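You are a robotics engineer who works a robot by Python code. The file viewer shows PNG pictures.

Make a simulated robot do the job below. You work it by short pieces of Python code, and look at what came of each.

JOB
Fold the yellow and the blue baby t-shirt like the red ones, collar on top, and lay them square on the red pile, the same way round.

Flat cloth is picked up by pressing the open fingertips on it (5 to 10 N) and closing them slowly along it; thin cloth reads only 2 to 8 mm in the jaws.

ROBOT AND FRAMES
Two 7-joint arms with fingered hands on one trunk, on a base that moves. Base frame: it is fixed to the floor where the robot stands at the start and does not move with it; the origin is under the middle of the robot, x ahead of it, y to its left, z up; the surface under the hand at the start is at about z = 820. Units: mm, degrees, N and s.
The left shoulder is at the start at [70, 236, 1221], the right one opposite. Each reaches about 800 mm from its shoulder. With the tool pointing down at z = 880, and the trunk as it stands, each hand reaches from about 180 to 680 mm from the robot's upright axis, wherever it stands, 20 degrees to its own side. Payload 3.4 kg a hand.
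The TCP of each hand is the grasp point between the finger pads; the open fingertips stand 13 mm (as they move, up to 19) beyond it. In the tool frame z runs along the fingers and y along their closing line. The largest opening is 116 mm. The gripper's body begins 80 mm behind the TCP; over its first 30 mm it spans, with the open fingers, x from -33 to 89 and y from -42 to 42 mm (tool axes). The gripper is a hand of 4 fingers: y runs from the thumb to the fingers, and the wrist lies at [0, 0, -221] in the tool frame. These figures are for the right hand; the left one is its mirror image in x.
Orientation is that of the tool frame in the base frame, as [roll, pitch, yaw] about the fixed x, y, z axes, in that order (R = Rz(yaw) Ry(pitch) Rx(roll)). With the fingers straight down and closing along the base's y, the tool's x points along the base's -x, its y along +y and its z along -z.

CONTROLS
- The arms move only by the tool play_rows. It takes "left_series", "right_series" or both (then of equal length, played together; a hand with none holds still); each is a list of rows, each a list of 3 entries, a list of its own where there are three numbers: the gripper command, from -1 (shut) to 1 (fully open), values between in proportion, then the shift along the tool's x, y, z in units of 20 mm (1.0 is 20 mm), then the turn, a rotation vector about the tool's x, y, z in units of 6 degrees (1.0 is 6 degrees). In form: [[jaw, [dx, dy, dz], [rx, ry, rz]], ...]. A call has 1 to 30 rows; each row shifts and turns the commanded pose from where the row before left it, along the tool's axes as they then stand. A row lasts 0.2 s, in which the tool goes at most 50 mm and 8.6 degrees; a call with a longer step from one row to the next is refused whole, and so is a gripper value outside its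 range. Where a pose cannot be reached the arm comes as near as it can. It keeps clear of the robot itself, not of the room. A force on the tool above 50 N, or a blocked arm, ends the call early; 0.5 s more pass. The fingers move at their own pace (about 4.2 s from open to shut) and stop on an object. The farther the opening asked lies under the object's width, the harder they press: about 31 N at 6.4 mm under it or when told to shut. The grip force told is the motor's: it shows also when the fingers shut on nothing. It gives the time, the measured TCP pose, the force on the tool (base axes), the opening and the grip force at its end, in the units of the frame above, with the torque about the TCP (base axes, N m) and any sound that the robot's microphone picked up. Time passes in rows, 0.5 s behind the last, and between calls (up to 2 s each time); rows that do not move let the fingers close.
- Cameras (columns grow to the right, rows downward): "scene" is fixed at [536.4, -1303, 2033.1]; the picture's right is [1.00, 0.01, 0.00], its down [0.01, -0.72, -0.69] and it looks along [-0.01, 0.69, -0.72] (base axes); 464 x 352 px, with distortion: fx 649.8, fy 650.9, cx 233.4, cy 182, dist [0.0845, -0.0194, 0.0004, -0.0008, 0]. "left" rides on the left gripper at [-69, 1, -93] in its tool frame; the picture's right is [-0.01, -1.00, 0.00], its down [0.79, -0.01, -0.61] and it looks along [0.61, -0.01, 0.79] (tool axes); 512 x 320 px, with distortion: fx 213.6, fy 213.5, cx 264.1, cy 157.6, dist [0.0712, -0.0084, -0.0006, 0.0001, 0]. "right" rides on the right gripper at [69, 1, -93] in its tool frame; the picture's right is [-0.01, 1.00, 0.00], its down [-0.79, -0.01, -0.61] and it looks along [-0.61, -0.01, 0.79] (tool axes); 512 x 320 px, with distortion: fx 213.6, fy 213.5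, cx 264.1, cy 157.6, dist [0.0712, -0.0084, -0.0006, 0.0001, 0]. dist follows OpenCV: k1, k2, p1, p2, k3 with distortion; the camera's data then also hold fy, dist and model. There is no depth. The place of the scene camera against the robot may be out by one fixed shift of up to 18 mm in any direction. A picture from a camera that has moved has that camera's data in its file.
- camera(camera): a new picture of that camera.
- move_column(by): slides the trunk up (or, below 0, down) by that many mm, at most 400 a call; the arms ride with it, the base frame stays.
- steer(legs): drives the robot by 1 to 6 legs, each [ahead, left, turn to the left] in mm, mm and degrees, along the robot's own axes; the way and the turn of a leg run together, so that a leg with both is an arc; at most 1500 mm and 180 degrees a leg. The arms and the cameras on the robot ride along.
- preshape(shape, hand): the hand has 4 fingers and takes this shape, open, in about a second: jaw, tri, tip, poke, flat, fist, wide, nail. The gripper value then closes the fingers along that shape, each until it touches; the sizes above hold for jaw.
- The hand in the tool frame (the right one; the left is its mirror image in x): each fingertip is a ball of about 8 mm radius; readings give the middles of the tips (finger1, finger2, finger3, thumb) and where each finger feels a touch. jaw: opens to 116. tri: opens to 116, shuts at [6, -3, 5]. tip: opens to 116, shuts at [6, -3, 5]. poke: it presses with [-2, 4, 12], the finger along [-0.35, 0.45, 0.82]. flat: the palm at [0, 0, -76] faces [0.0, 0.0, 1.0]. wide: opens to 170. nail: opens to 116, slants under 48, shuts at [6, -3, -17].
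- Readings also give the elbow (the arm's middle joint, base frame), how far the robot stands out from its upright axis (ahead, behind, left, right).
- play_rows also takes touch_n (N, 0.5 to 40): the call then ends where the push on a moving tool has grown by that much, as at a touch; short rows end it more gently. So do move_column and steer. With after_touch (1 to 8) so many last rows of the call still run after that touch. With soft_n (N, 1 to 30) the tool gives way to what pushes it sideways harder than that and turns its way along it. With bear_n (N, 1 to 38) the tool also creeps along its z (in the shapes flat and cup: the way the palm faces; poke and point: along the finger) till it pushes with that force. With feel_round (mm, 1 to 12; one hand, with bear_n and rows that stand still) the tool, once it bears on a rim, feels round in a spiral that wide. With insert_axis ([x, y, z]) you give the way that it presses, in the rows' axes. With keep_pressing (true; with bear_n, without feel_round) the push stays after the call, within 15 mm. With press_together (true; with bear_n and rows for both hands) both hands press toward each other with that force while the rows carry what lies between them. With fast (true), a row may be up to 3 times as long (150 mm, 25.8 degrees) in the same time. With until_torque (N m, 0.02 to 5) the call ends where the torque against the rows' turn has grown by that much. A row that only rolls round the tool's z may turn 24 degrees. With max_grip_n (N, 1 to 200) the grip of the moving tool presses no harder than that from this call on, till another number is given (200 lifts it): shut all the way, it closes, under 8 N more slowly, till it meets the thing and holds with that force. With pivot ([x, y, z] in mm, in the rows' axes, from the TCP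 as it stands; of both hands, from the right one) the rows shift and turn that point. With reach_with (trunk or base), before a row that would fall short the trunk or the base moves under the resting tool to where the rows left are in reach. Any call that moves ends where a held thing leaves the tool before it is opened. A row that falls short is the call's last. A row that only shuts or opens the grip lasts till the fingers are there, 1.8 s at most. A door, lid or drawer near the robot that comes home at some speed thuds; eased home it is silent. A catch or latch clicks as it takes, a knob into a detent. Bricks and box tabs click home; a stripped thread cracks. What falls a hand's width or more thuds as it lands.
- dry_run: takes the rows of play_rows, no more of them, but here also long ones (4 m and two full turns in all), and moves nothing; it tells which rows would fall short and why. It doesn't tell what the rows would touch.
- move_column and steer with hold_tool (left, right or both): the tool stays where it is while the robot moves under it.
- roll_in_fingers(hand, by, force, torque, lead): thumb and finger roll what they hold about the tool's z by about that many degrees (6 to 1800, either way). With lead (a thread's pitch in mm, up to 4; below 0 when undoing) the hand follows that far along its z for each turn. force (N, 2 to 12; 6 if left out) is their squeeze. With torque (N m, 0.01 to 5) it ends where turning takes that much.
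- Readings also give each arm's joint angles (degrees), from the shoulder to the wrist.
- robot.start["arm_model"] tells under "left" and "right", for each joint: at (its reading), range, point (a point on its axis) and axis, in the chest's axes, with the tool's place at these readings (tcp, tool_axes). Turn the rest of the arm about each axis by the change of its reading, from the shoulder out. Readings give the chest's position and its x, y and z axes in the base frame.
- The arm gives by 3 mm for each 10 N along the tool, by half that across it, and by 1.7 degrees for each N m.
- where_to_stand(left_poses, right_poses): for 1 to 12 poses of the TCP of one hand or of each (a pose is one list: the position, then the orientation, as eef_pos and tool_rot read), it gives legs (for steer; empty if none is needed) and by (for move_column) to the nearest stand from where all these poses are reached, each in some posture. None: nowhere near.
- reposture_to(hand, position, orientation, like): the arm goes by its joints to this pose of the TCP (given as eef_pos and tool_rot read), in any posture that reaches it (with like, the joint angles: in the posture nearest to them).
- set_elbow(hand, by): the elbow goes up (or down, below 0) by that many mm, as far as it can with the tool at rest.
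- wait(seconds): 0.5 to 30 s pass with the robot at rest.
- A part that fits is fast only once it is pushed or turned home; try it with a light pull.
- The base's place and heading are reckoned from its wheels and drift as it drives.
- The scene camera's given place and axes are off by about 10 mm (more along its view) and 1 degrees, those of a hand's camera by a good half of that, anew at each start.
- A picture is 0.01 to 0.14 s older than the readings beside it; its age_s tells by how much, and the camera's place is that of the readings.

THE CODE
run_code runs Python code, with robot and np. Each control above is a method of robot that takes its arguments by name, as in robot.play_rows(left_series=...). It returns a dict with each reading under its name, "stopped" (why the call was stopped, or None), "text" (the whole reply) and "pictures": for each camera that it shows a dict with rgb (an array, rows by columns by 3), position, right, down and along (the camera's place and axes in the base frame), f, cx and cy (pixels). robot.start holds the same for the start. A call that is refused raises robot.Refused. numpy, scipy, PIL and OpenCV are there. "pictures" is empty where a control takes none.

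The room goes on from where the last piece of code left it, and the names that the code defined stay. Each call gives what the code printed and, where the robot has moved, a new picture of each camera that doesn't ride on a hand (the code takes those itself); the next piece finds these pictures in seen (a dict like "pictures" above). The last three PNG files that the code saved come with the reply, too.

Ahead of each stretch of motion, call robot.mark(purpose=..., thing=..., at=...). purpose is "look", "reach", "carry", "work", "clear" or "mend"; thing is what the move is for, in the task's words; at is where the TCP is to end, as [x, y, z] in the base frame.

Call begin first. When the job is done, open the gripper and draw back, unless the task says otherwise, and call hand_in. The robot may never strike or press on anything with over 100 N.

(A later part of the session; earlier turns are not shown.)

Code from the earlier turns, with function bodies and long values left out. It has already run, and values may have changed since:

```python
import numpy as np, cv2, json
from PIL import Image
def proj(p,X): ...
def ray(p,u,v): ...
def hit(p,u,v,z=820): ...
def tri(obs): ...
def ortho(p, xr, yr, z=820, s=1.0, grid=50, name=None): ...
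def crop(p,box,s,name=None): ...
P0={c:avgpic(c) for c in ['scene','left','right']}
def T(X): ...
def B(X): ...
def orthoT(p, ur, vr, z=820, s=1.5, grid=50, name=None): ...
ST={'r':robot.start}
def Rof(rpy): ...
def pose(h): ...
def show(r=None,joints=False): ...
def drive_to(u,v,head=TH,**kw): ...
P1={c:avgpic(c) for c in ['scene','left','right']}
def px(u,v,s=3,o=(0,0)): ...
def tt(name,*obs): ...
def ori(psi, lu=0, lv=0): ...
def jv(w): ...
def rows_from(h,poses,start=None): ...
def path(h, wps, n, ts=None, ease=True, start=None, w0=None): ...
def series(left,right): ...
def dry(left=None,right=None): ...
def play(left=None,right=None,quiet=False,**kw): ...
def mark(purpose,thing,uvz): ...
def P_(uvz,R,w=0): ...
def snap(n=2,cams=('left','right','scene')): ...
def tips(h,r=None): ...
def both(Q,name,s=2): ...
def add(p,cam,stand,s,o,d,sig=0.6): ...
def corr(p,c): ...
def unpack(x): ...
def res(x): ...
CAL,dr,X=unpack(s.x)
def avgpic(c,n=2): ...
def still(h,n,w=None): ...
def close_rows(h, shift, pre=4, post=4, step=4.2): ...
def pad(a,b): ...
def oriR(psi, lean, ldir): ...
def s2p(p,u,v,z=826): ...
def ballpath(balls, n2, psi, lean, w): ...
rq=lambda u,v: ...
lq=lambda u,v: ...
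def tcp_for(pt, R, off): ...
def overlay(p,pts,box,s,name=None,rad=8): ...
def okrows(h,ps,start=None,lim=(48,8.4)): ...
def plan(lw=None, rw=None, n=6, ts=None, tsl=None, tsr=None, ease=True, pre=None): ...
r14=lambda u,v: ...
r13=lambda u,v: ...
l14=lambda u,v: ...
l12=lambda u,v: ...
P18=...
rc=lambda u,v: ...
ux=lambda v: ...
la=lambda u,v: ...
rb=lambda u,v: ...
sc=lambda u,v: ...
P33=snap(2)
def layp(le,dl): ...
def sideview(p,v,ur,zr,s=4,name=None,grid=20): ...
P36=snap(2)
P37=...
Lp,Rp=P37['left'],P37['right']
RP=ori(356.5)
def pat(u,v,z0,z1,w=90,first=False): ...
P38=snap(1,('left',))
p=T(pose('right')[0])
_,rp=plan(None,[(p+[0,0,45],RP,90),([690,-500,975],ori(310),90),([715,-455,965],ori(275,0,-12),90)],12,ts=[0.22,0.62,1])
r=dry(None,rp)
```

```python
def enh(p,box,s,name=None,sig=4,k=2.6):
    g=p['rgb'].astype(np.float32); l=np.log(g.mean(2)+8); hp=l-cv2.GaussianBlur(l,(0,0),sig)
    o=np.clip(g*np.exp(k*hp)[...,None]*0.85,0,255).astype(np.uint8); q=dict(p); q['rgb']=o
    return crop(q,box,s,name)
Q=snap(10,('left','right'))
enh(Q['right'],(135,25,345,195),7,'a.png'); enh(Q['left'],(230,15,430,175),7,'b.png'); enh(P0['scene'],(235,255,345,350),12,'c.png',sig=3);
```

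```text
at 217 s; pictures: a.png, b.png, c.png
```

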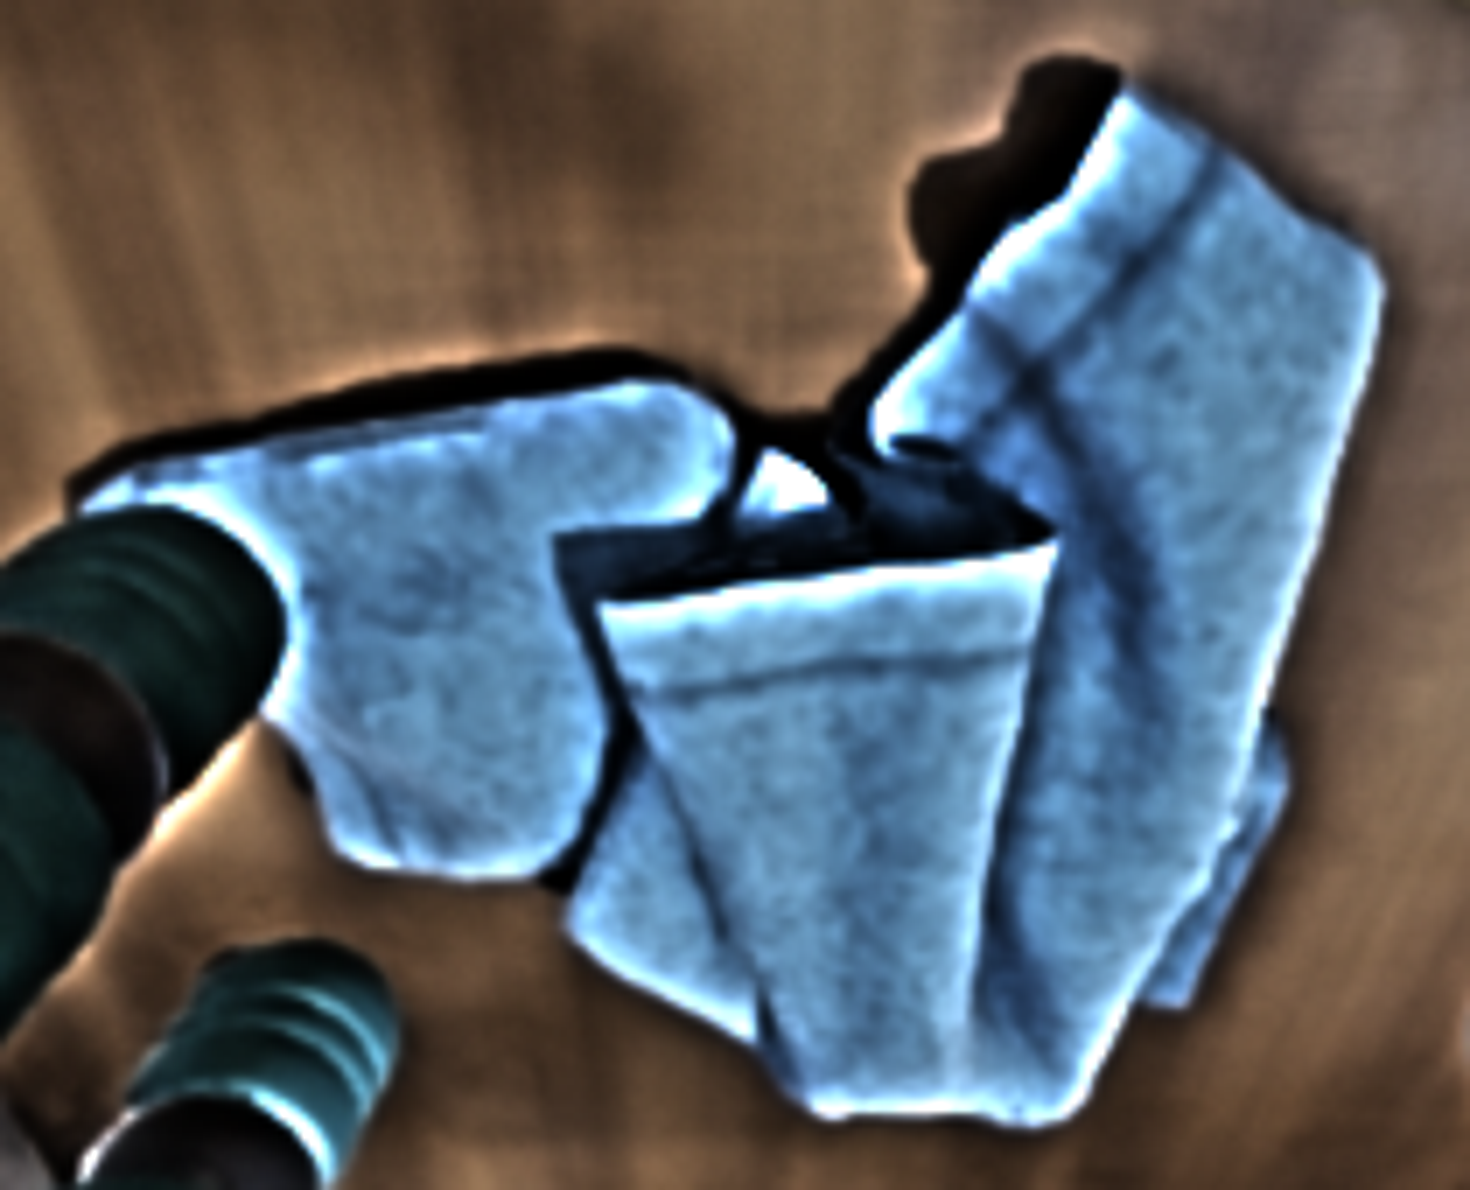

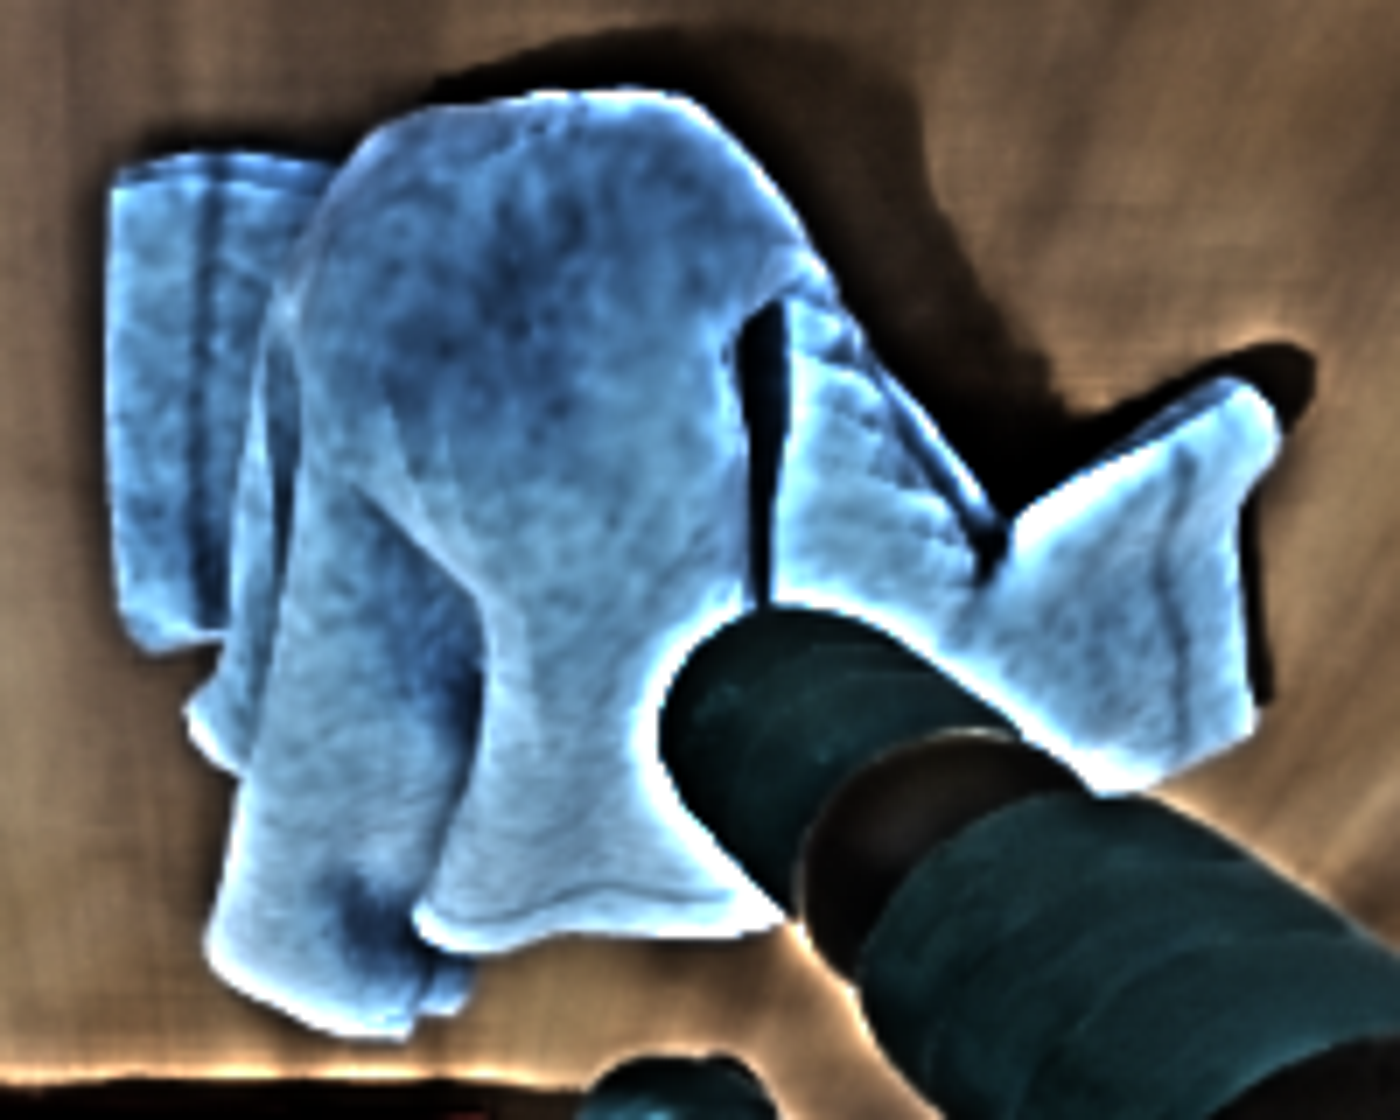

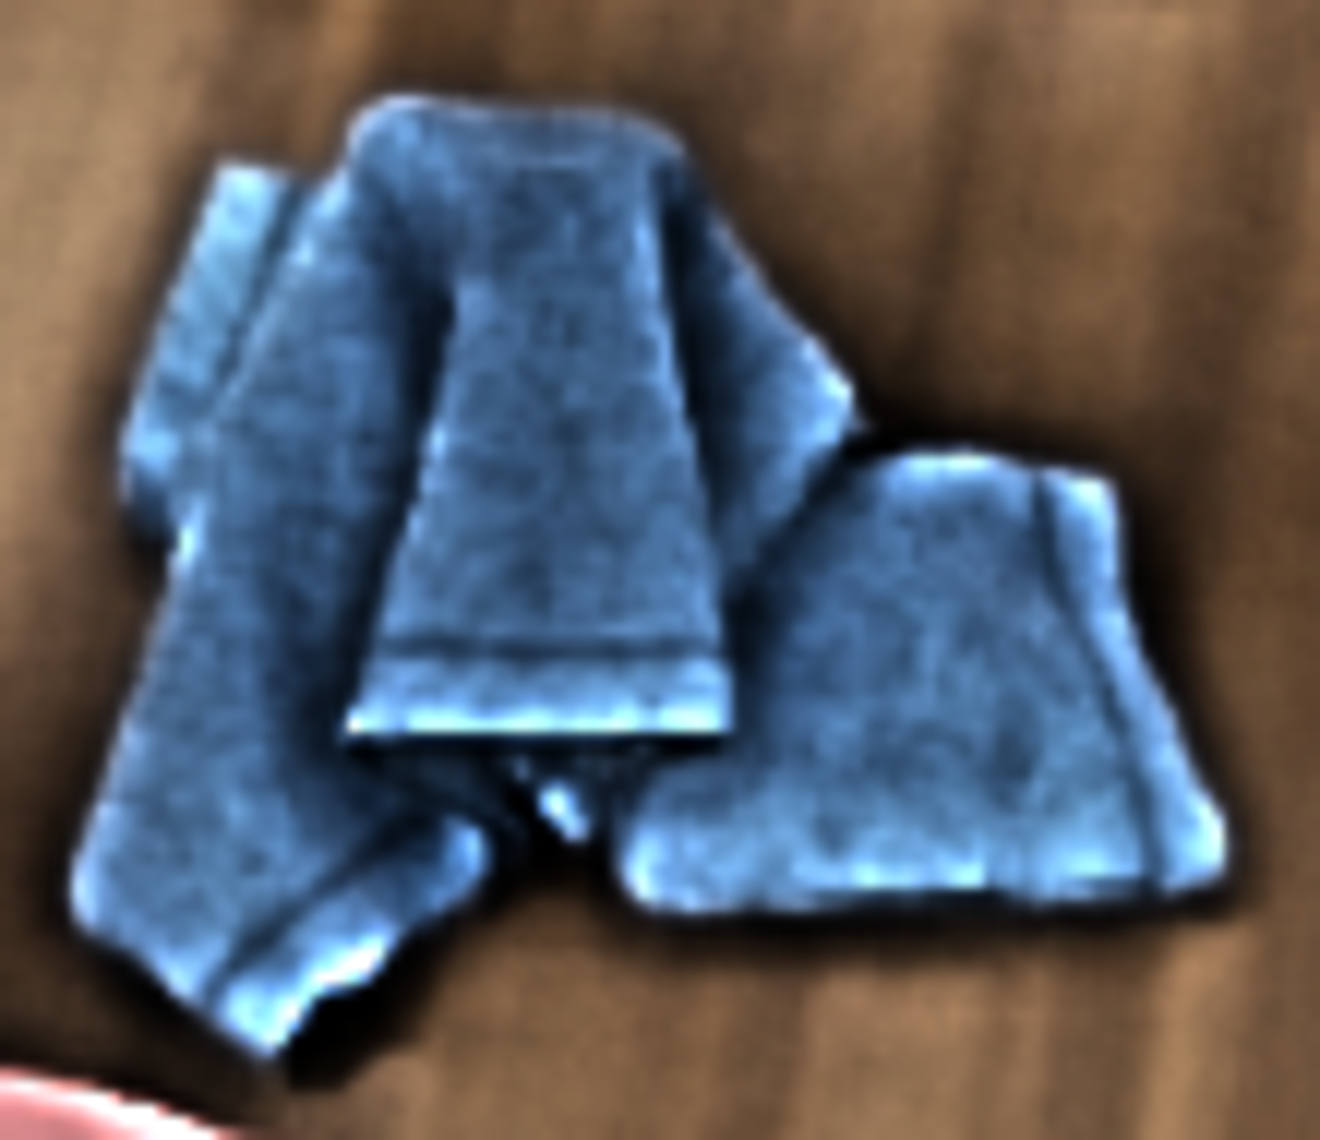

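```python
enh(P18['left'],(190,125,400,320),6,'a.png',sig=3,k=3); 
a=enh(P33['left'],(285,25,465,165),6,sig=3,k=2.2); b=enh(P18['right'],(350,0,512,175),5,sig=3,k=2.2)
im=Image.new('RGB',(a.width+b.width,max(a.height,b.height))); im.paste(a,(0,0)); im.paste(b,(a.width,0)); im.save('b.png')
a=enh(P1['right'],(255,70,380,180),8,sig=3,k=2.2); b=enh(P1['left'],(420,0,512,45),8,sig=3,k=2.2)
im=Image.new('RGB',(a.width+b.width,max(a.height,b.height))); im.paste(a,(0,0)); im.paste(b,(a.width,0)); im.save('c.png')
```

```text
at 217 s; pictures: a.png, b.png, c.png
```

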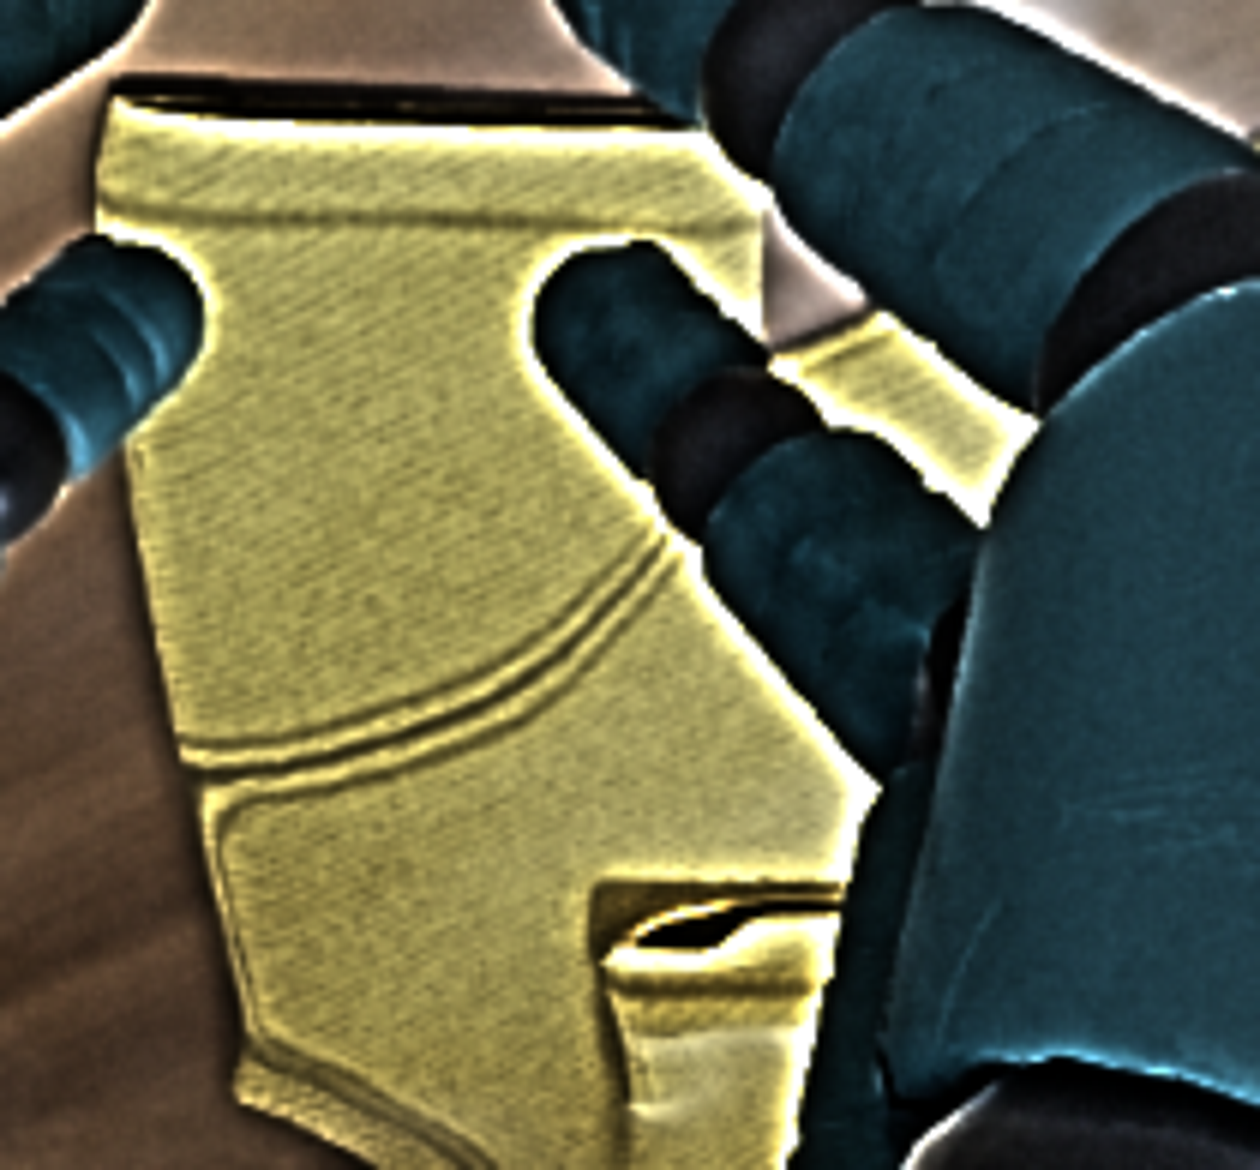

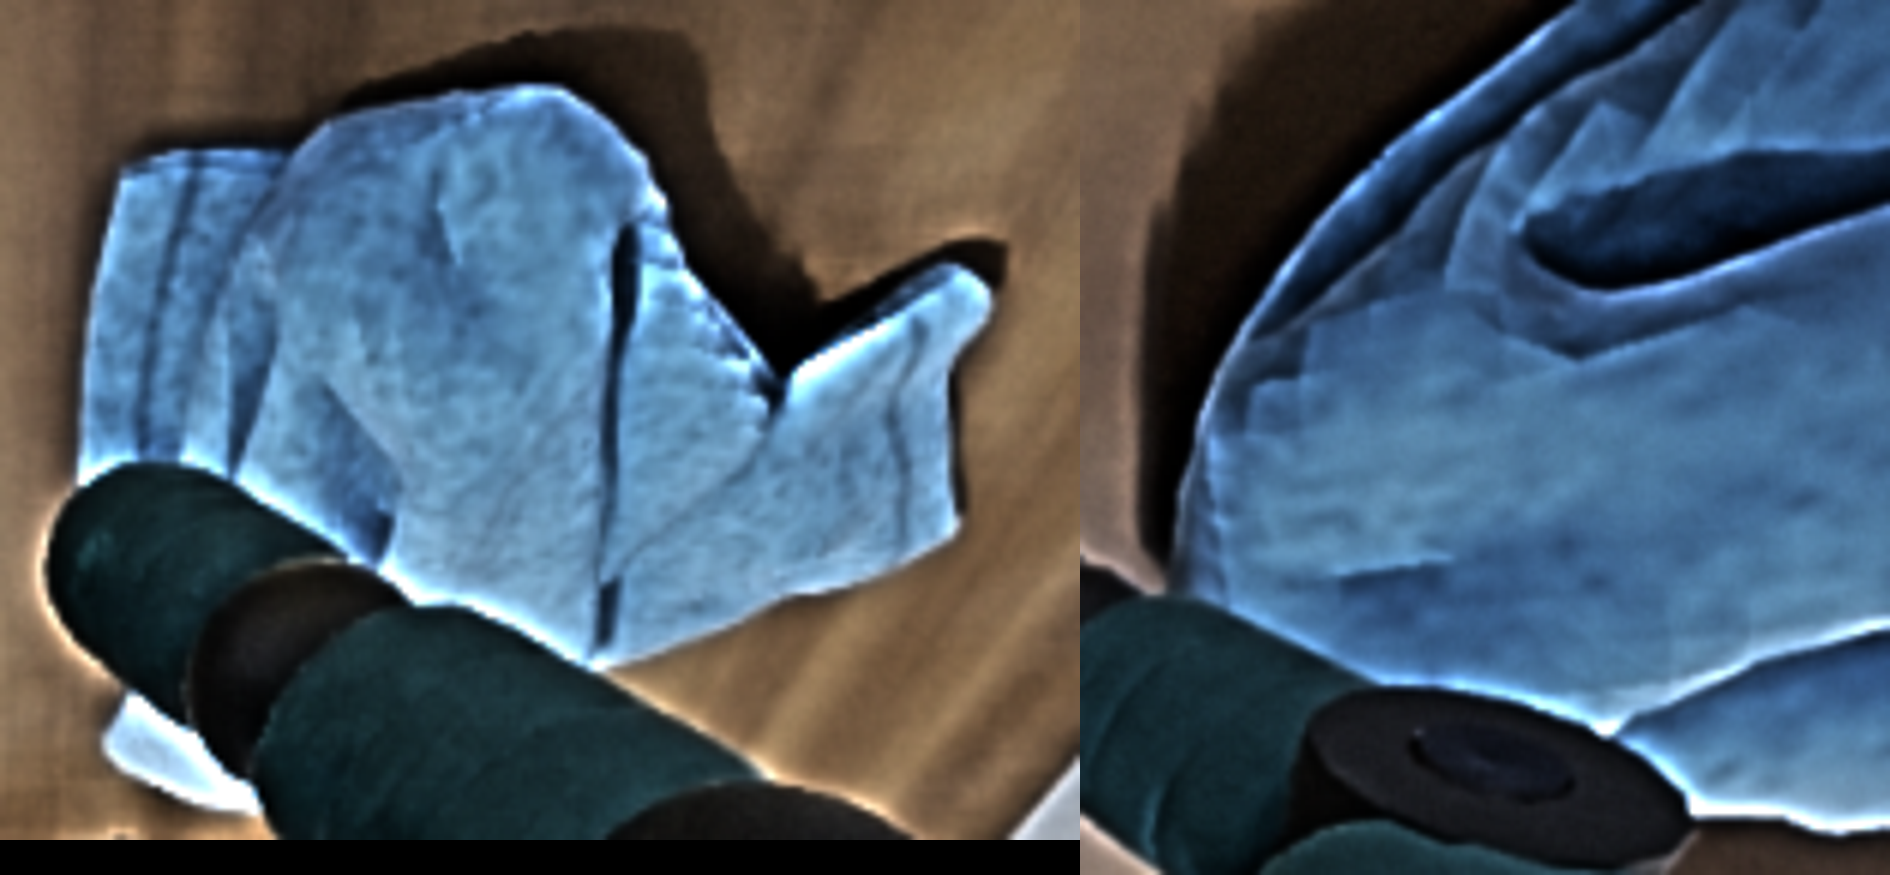

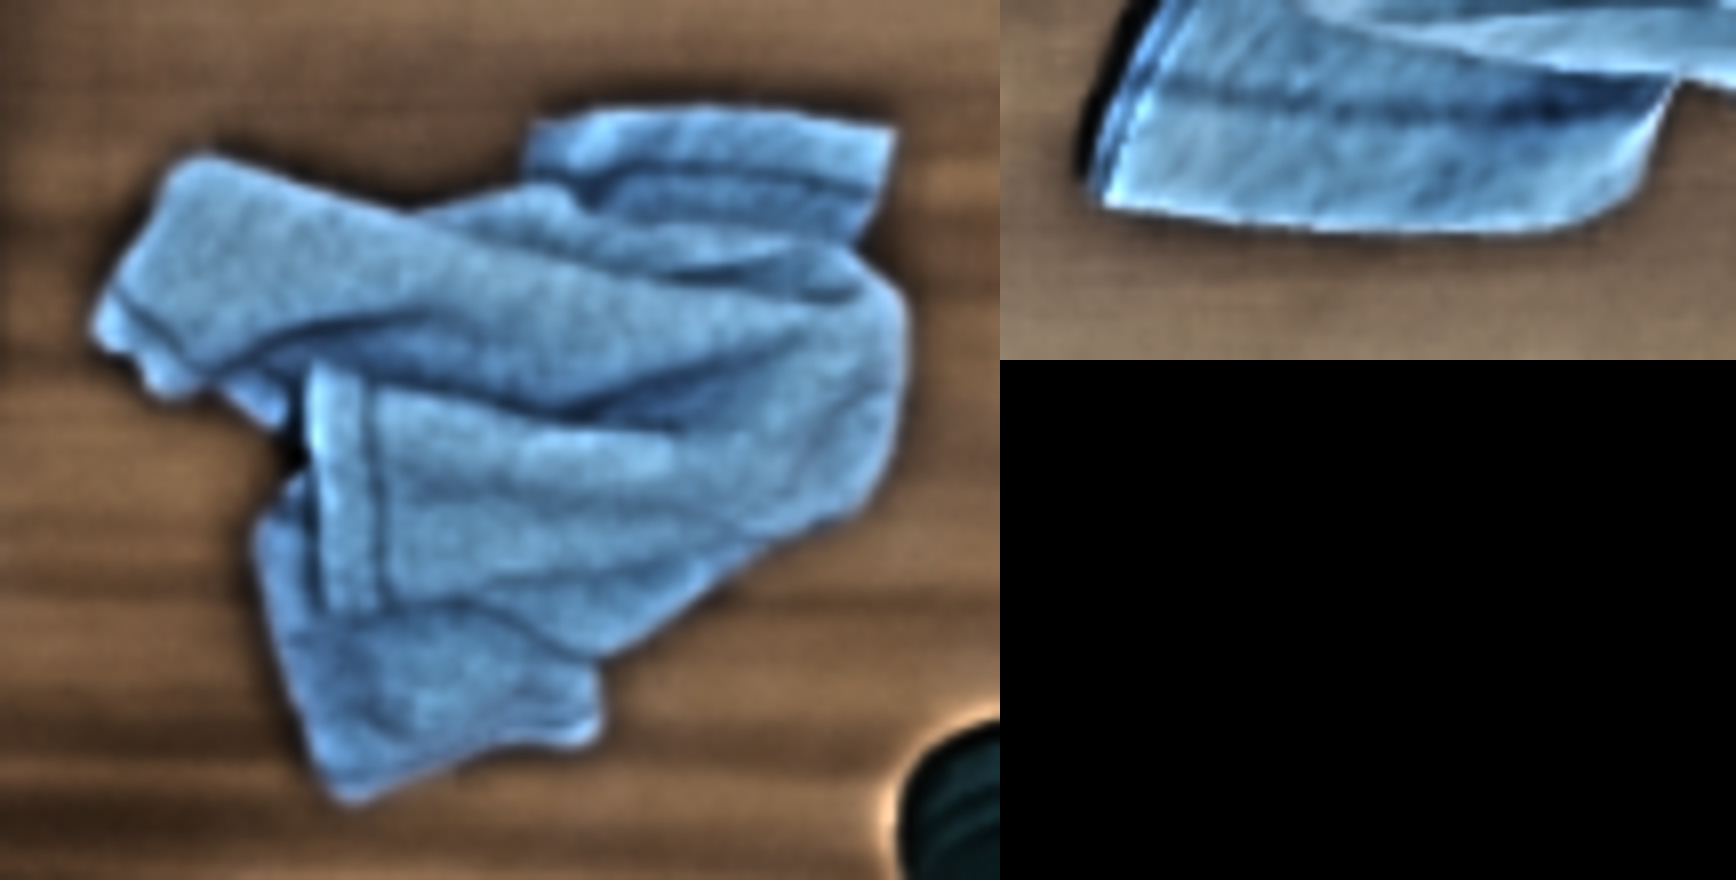

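```python
S0=corr(P0['scene'],CAL['scene']); R1c=corr(P1['right'],CAL['right'])
l=lambda u,v:(Q['left'],px(u,v,7,(230,15))); rr=lambda u,v:(Q['right'],px(u,v,7,(135,25))); s_=lambda u,v:(S0,px(u,v,12,(235,255))); r1=lambda u,v:(R1c,px(u,v,8,(255,70)))
tt('E3 seam corner',l(1256,725),s_(1226,850),rr(78,505),r1(348,803))
tt('E3 other',l(1262,395),s_(1112,482),rr(332,852))
tt('E3 stitch@seam',l(1182,765),s_(1155,885))
tt('E3 base',rr(660,385),s_(650,905))
tt('E2 a',rr(1057,540),s_(345,735),l(415,915)); tt('E2 b',rr(598,603),s_(732,730)); tt('E4 tip',rr(1127,88),s_(270,1055),l(405,1035)); tt('E4 elbow',rr(1385,280),s_(75,900),l(208,960))
tt('E1',l(110,185),s_(222,160),rr(1185,1005)); tt('tip',rr(770,452),s_(583,838))
orthoT(S0,(620,900),(-480,-220),z=835,s=4,grid=20,name='a.png');
```

```text
E3 seam corner [ 849.5 -383.1  827.6] [2.  2.9 2.3 1. ]
E3 other [ 819.7 -315.   834. ] [2.1 2.4 4.2]
E3 stitch@seam [ 838.1 -391.2  828.3] [3.3 3.3]
E3 base [ 750.4 -430.7  852.1] [1. 1.]
E2 a [ 693.3 -406.8  846.8] [0.5 1.5 1.1]
E2 b [ 759.2 -403.3  865.8] [0.3 0.3]
E4 tip [ 692.9 -462.4  831.4] [0.6 2.9 3.5]
E4 elbow [ 650.8 -438.8  827.4] [0.3 0.8 0.5]
E1 [ 644.7 -277.4  830. ] [0.9 1.9 1.1]
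tip [ 736.4 -418.1  847.1] [0.3 0.3]
at 217 s; pictures: a.png
```

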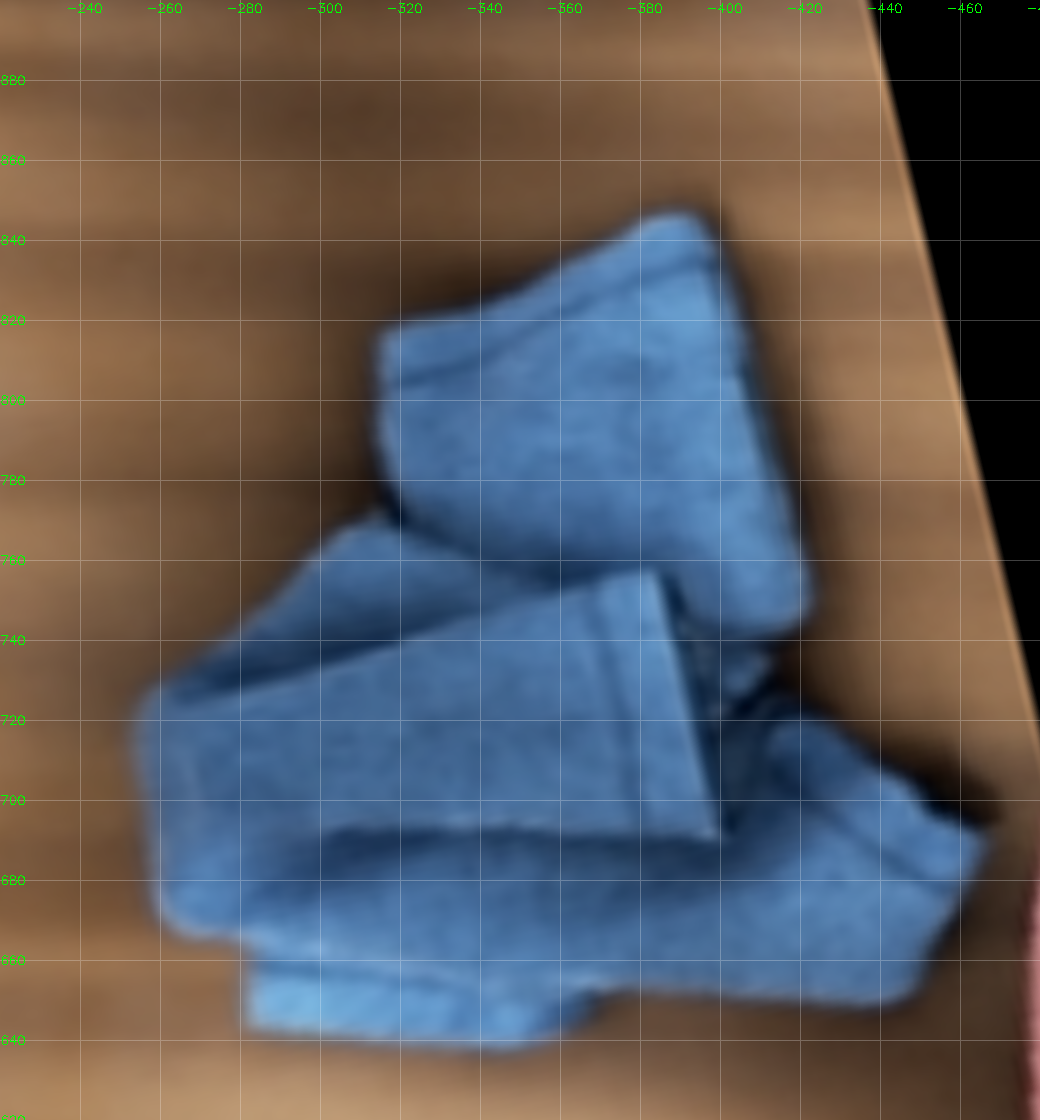

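```python
Q=snap(2)
both(Q,'a.png')
crop(Q['scene'],(0,0,464,352),3,'b.png')
show(joints=True)
print(ST['r']['text'])
```

```text
t 216.9 stopped None
left uvz [ 656.  -275.1  984.9] rpy [-179.7  -12.2  -92.2] F [0.5 0.3 1. ] w 71.0 g 0.0 elbow [ 510.2   41.8 1191. ] [82.8, 15.8, -84.3, 83.9, -92.6, 81.6, 65.0]
right uvz [ 714.5 -454.6  962.4] rpy [-179.3   11.8  -85.2] F [0.2 0.1 0.2] w 89.8 g 0.1 elbow [ 451.4 -655.  1212. ] [87.7, 46.2, -94.0, 82.5, -81.1, 77.5, 30.2]
time_s: 216.9
left_eef_pos: [579.8, -412.1, 984.9]
left_tool_rot: [-179.7, -12.2, -104.9]
left_force: [0.6, 0.2, 1.0]
left_ft_torque: [0.03, 0.07, -0.01]
left_width: 71.0
left_grasp_force: 0.0
left_shape: jaw
left_fingertips: [[-19.1, 43.1, 5.4], [18.7, 41.7, 5.1], [19.2, -42.7, 5.1], [-19.8, -42.1, 5.4]]
left_joint angles: [82.8, 15.8, -84.3, 83.9, -92.6, 81.6, 65.0]
left_elbow: [507.0, -71.0, 1191.0]
right_eef_pos: [597.6, -600.0, 962.4]
right_tool_rot: [-179.3, 11.8, -97.9]
right_force: [0.2, 0.1, 0.2]
right_ft_torque: [-0.04, 0.03, 0.02]
right_width: 89.8
right_grasp_force: 0.1
right_shape: jaw
right_fingertips: [[18.1, 52.7, 5.1], [-18.8, 53.1, 5.5], [-19.4, -53.1, 5.4], [19.5, -53.0, 4.7]]
right_joint angles: [87.7, 46.2, -94.0, 82.5, -81.1, 77.5, 30.2]
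right_elbow: [297.0, -738.0, 1212.0]
right joints allow a turn about the tool's z of: [140.0, -200.0]
trunk travel left (down, up): [-729.0, 211.0]
robot x, y, heading: [115.5, -272.3, -12.5]
stands out: [610.0, 260.0, 350.0, 480.0]
chest position: [118.1, -275.3, 1222.3]
chest axes: [[0.9761, -0.2173, -0.0034], [0.2173, 0.9761, 0.0008], [0.0031, -0.0015, 1.0]]
at 217 s; pictures: a.png, b.png
```

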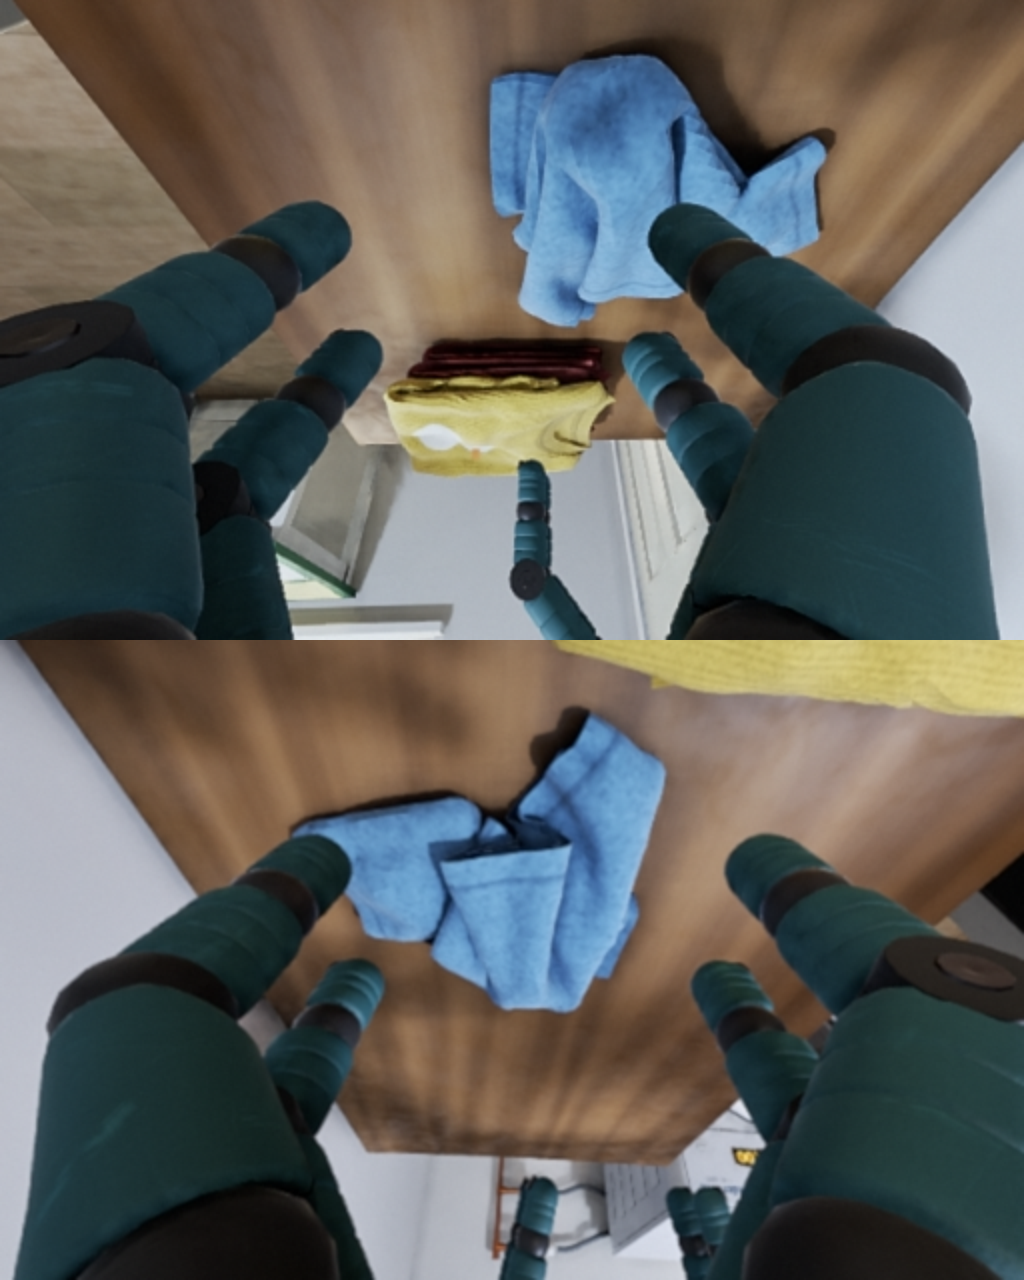

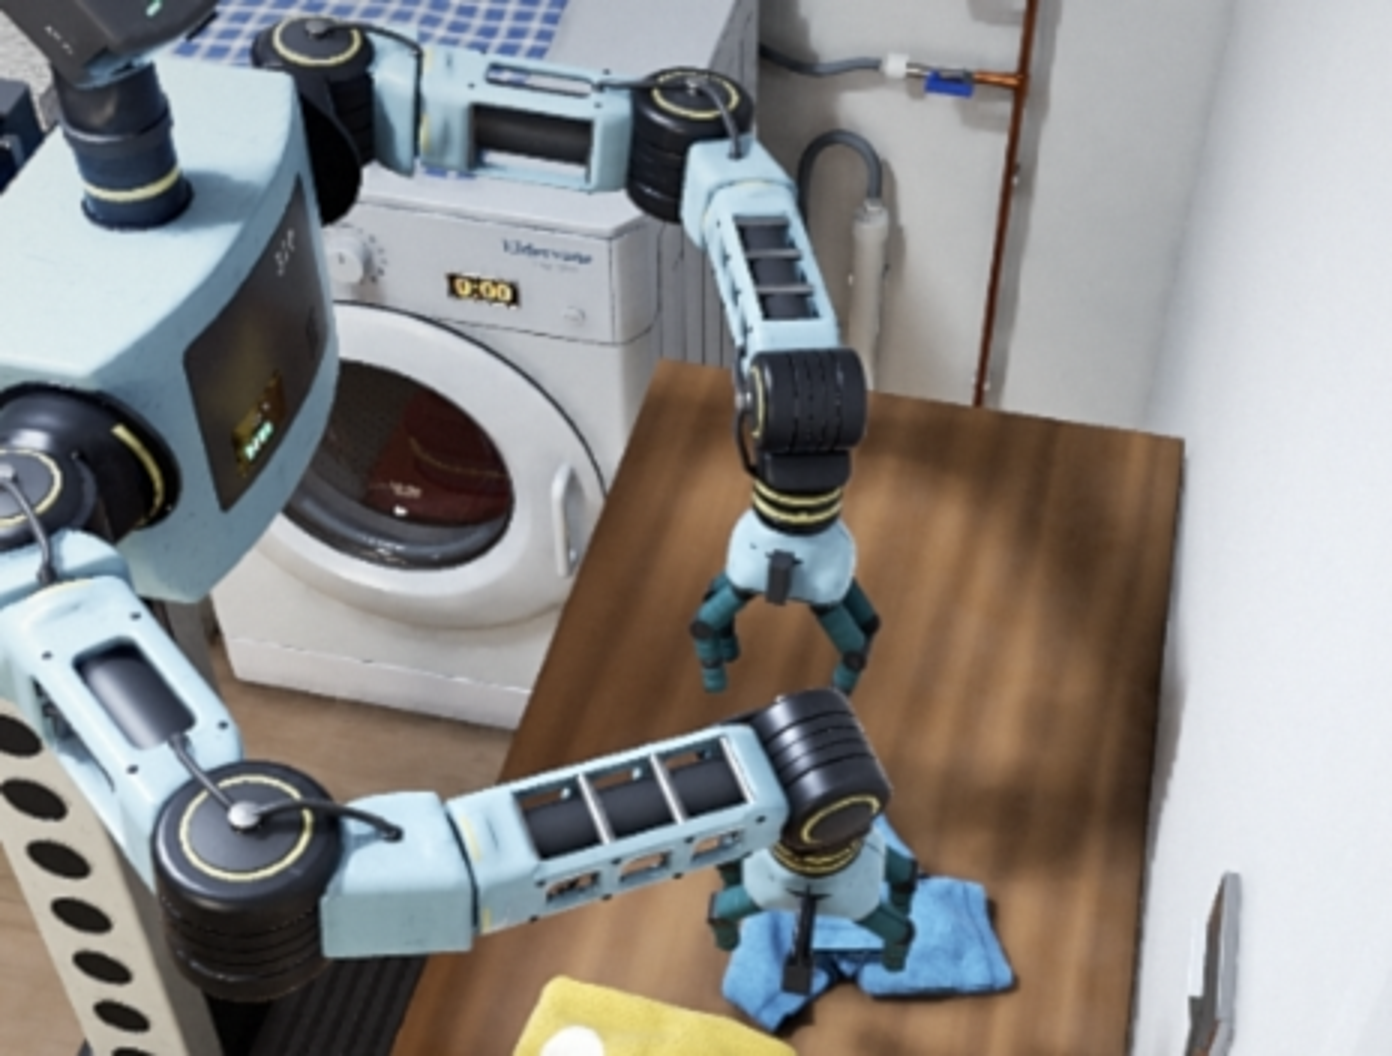

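```python
enh(Q['left'],(230,15,430,175),6,'a.png',k=1.8)
enh(Q['right'],(135,25,345,195),6,'b.png',k=1.8)
a=orthoT(Q['left'],(600,900),(-500,-220),z=830,s=2.2); b=orthoT(Q['right'],(600,900),(-500,-220),z=830,s=2.2)
Image.fromarray(np.hstack([a,b])).save('c.png')
```

```text
at 217 s; pictures: a.png, b.png, c.png
```

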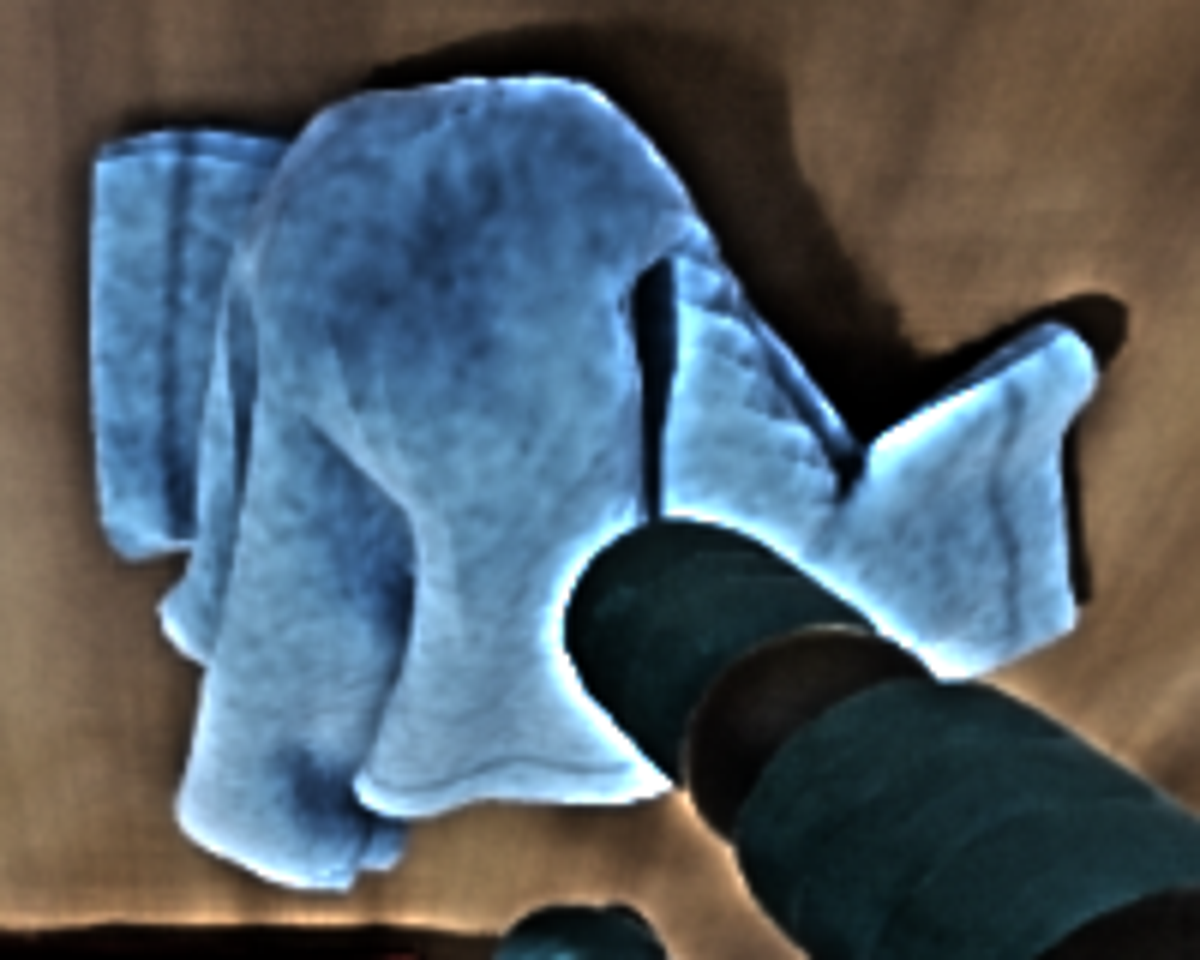

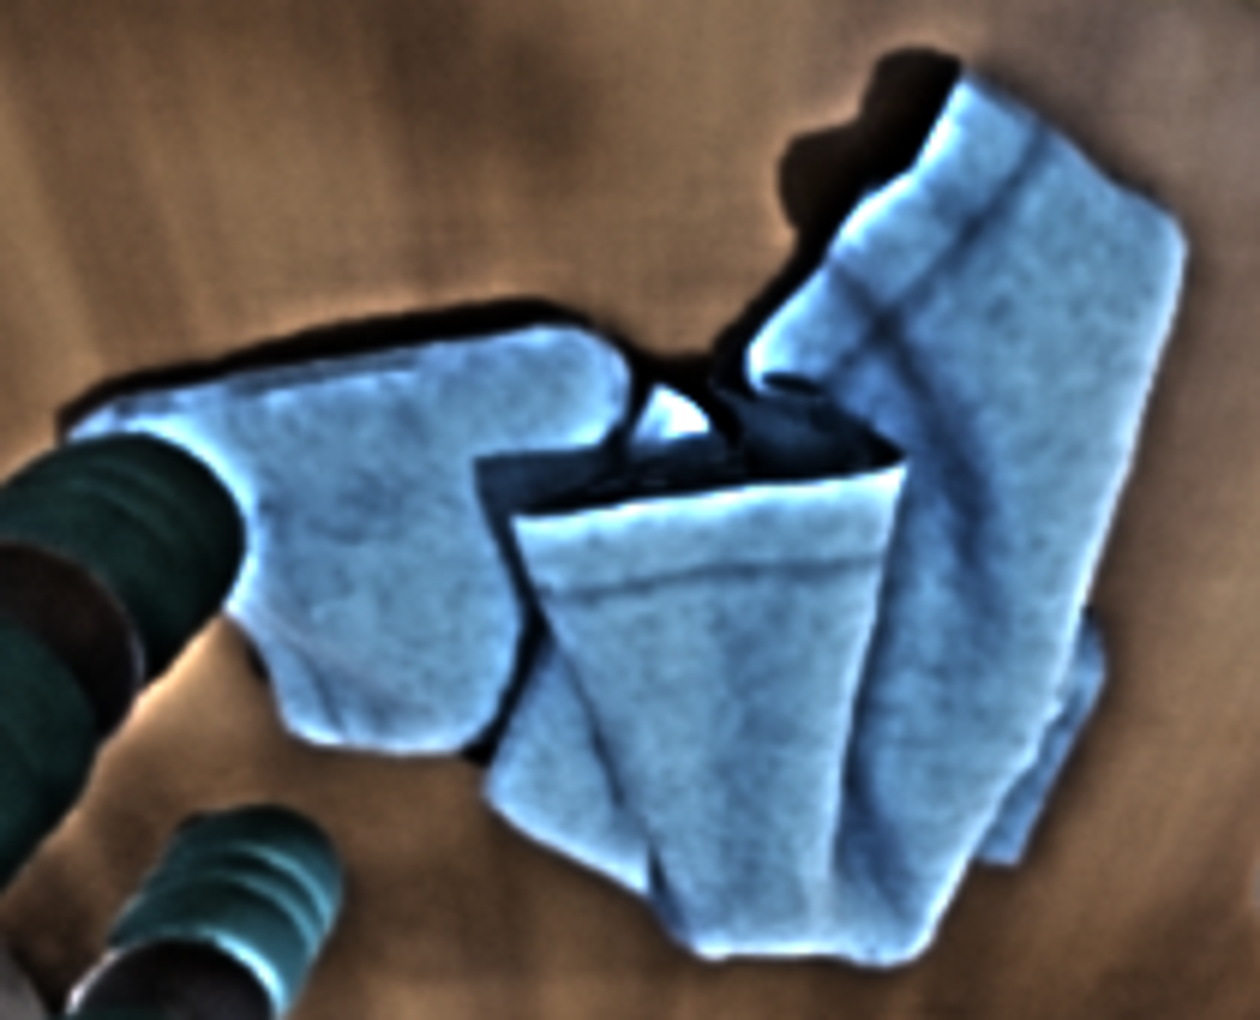

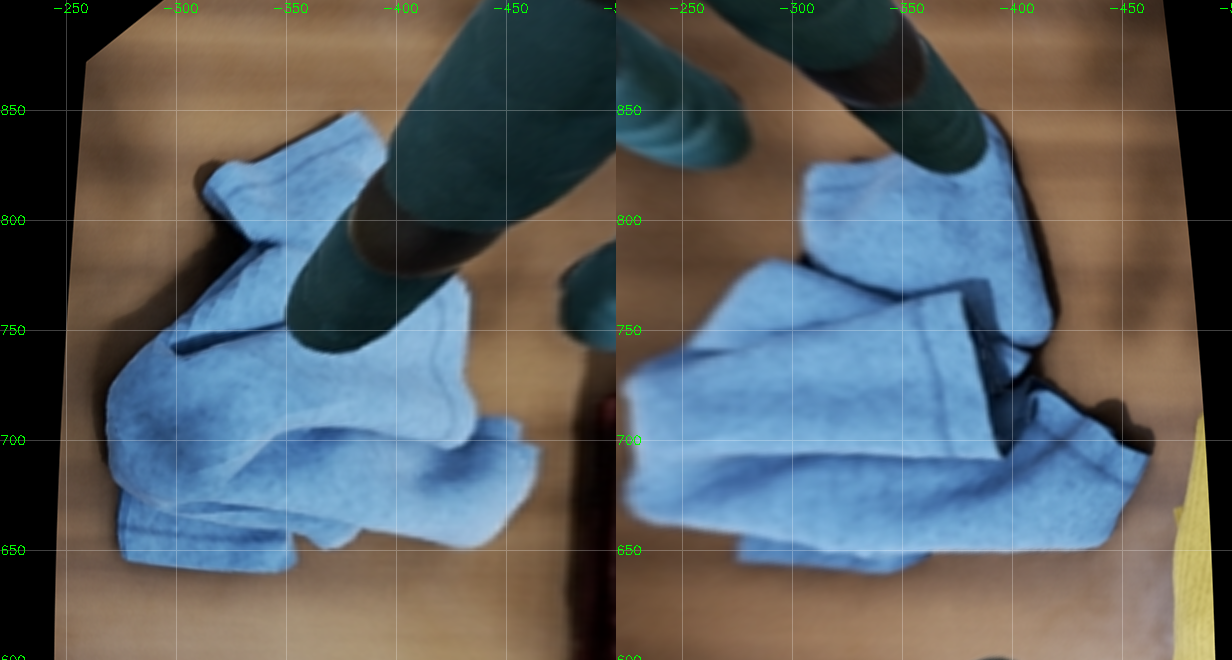

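```python
Q=snap(8,('left','right'))
enh(Q['right'],(225,25,345,145),9,'a.png',k=2.0,sig=3)
enh(Q['right'],(135,55,255,165),9,'b.png',k=2.4,sig=3)
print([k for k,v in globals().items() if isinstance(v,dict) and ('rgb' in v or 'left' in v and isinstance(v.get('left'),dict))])
```

```text
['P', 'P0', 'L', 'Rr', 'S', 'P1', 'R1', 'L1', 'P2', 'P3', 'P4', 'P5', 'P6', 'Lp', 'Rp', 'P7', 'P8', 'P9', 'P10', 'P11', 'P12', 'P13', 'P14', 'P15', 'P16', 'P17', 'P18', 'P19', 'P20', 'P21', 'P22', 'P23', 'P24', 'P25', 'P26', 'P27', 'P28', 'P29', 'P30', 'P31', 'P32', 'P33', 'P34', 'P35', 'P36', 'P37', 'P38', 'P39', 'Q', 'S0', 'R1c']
at 217 s; pictures: a.png, b.png
```

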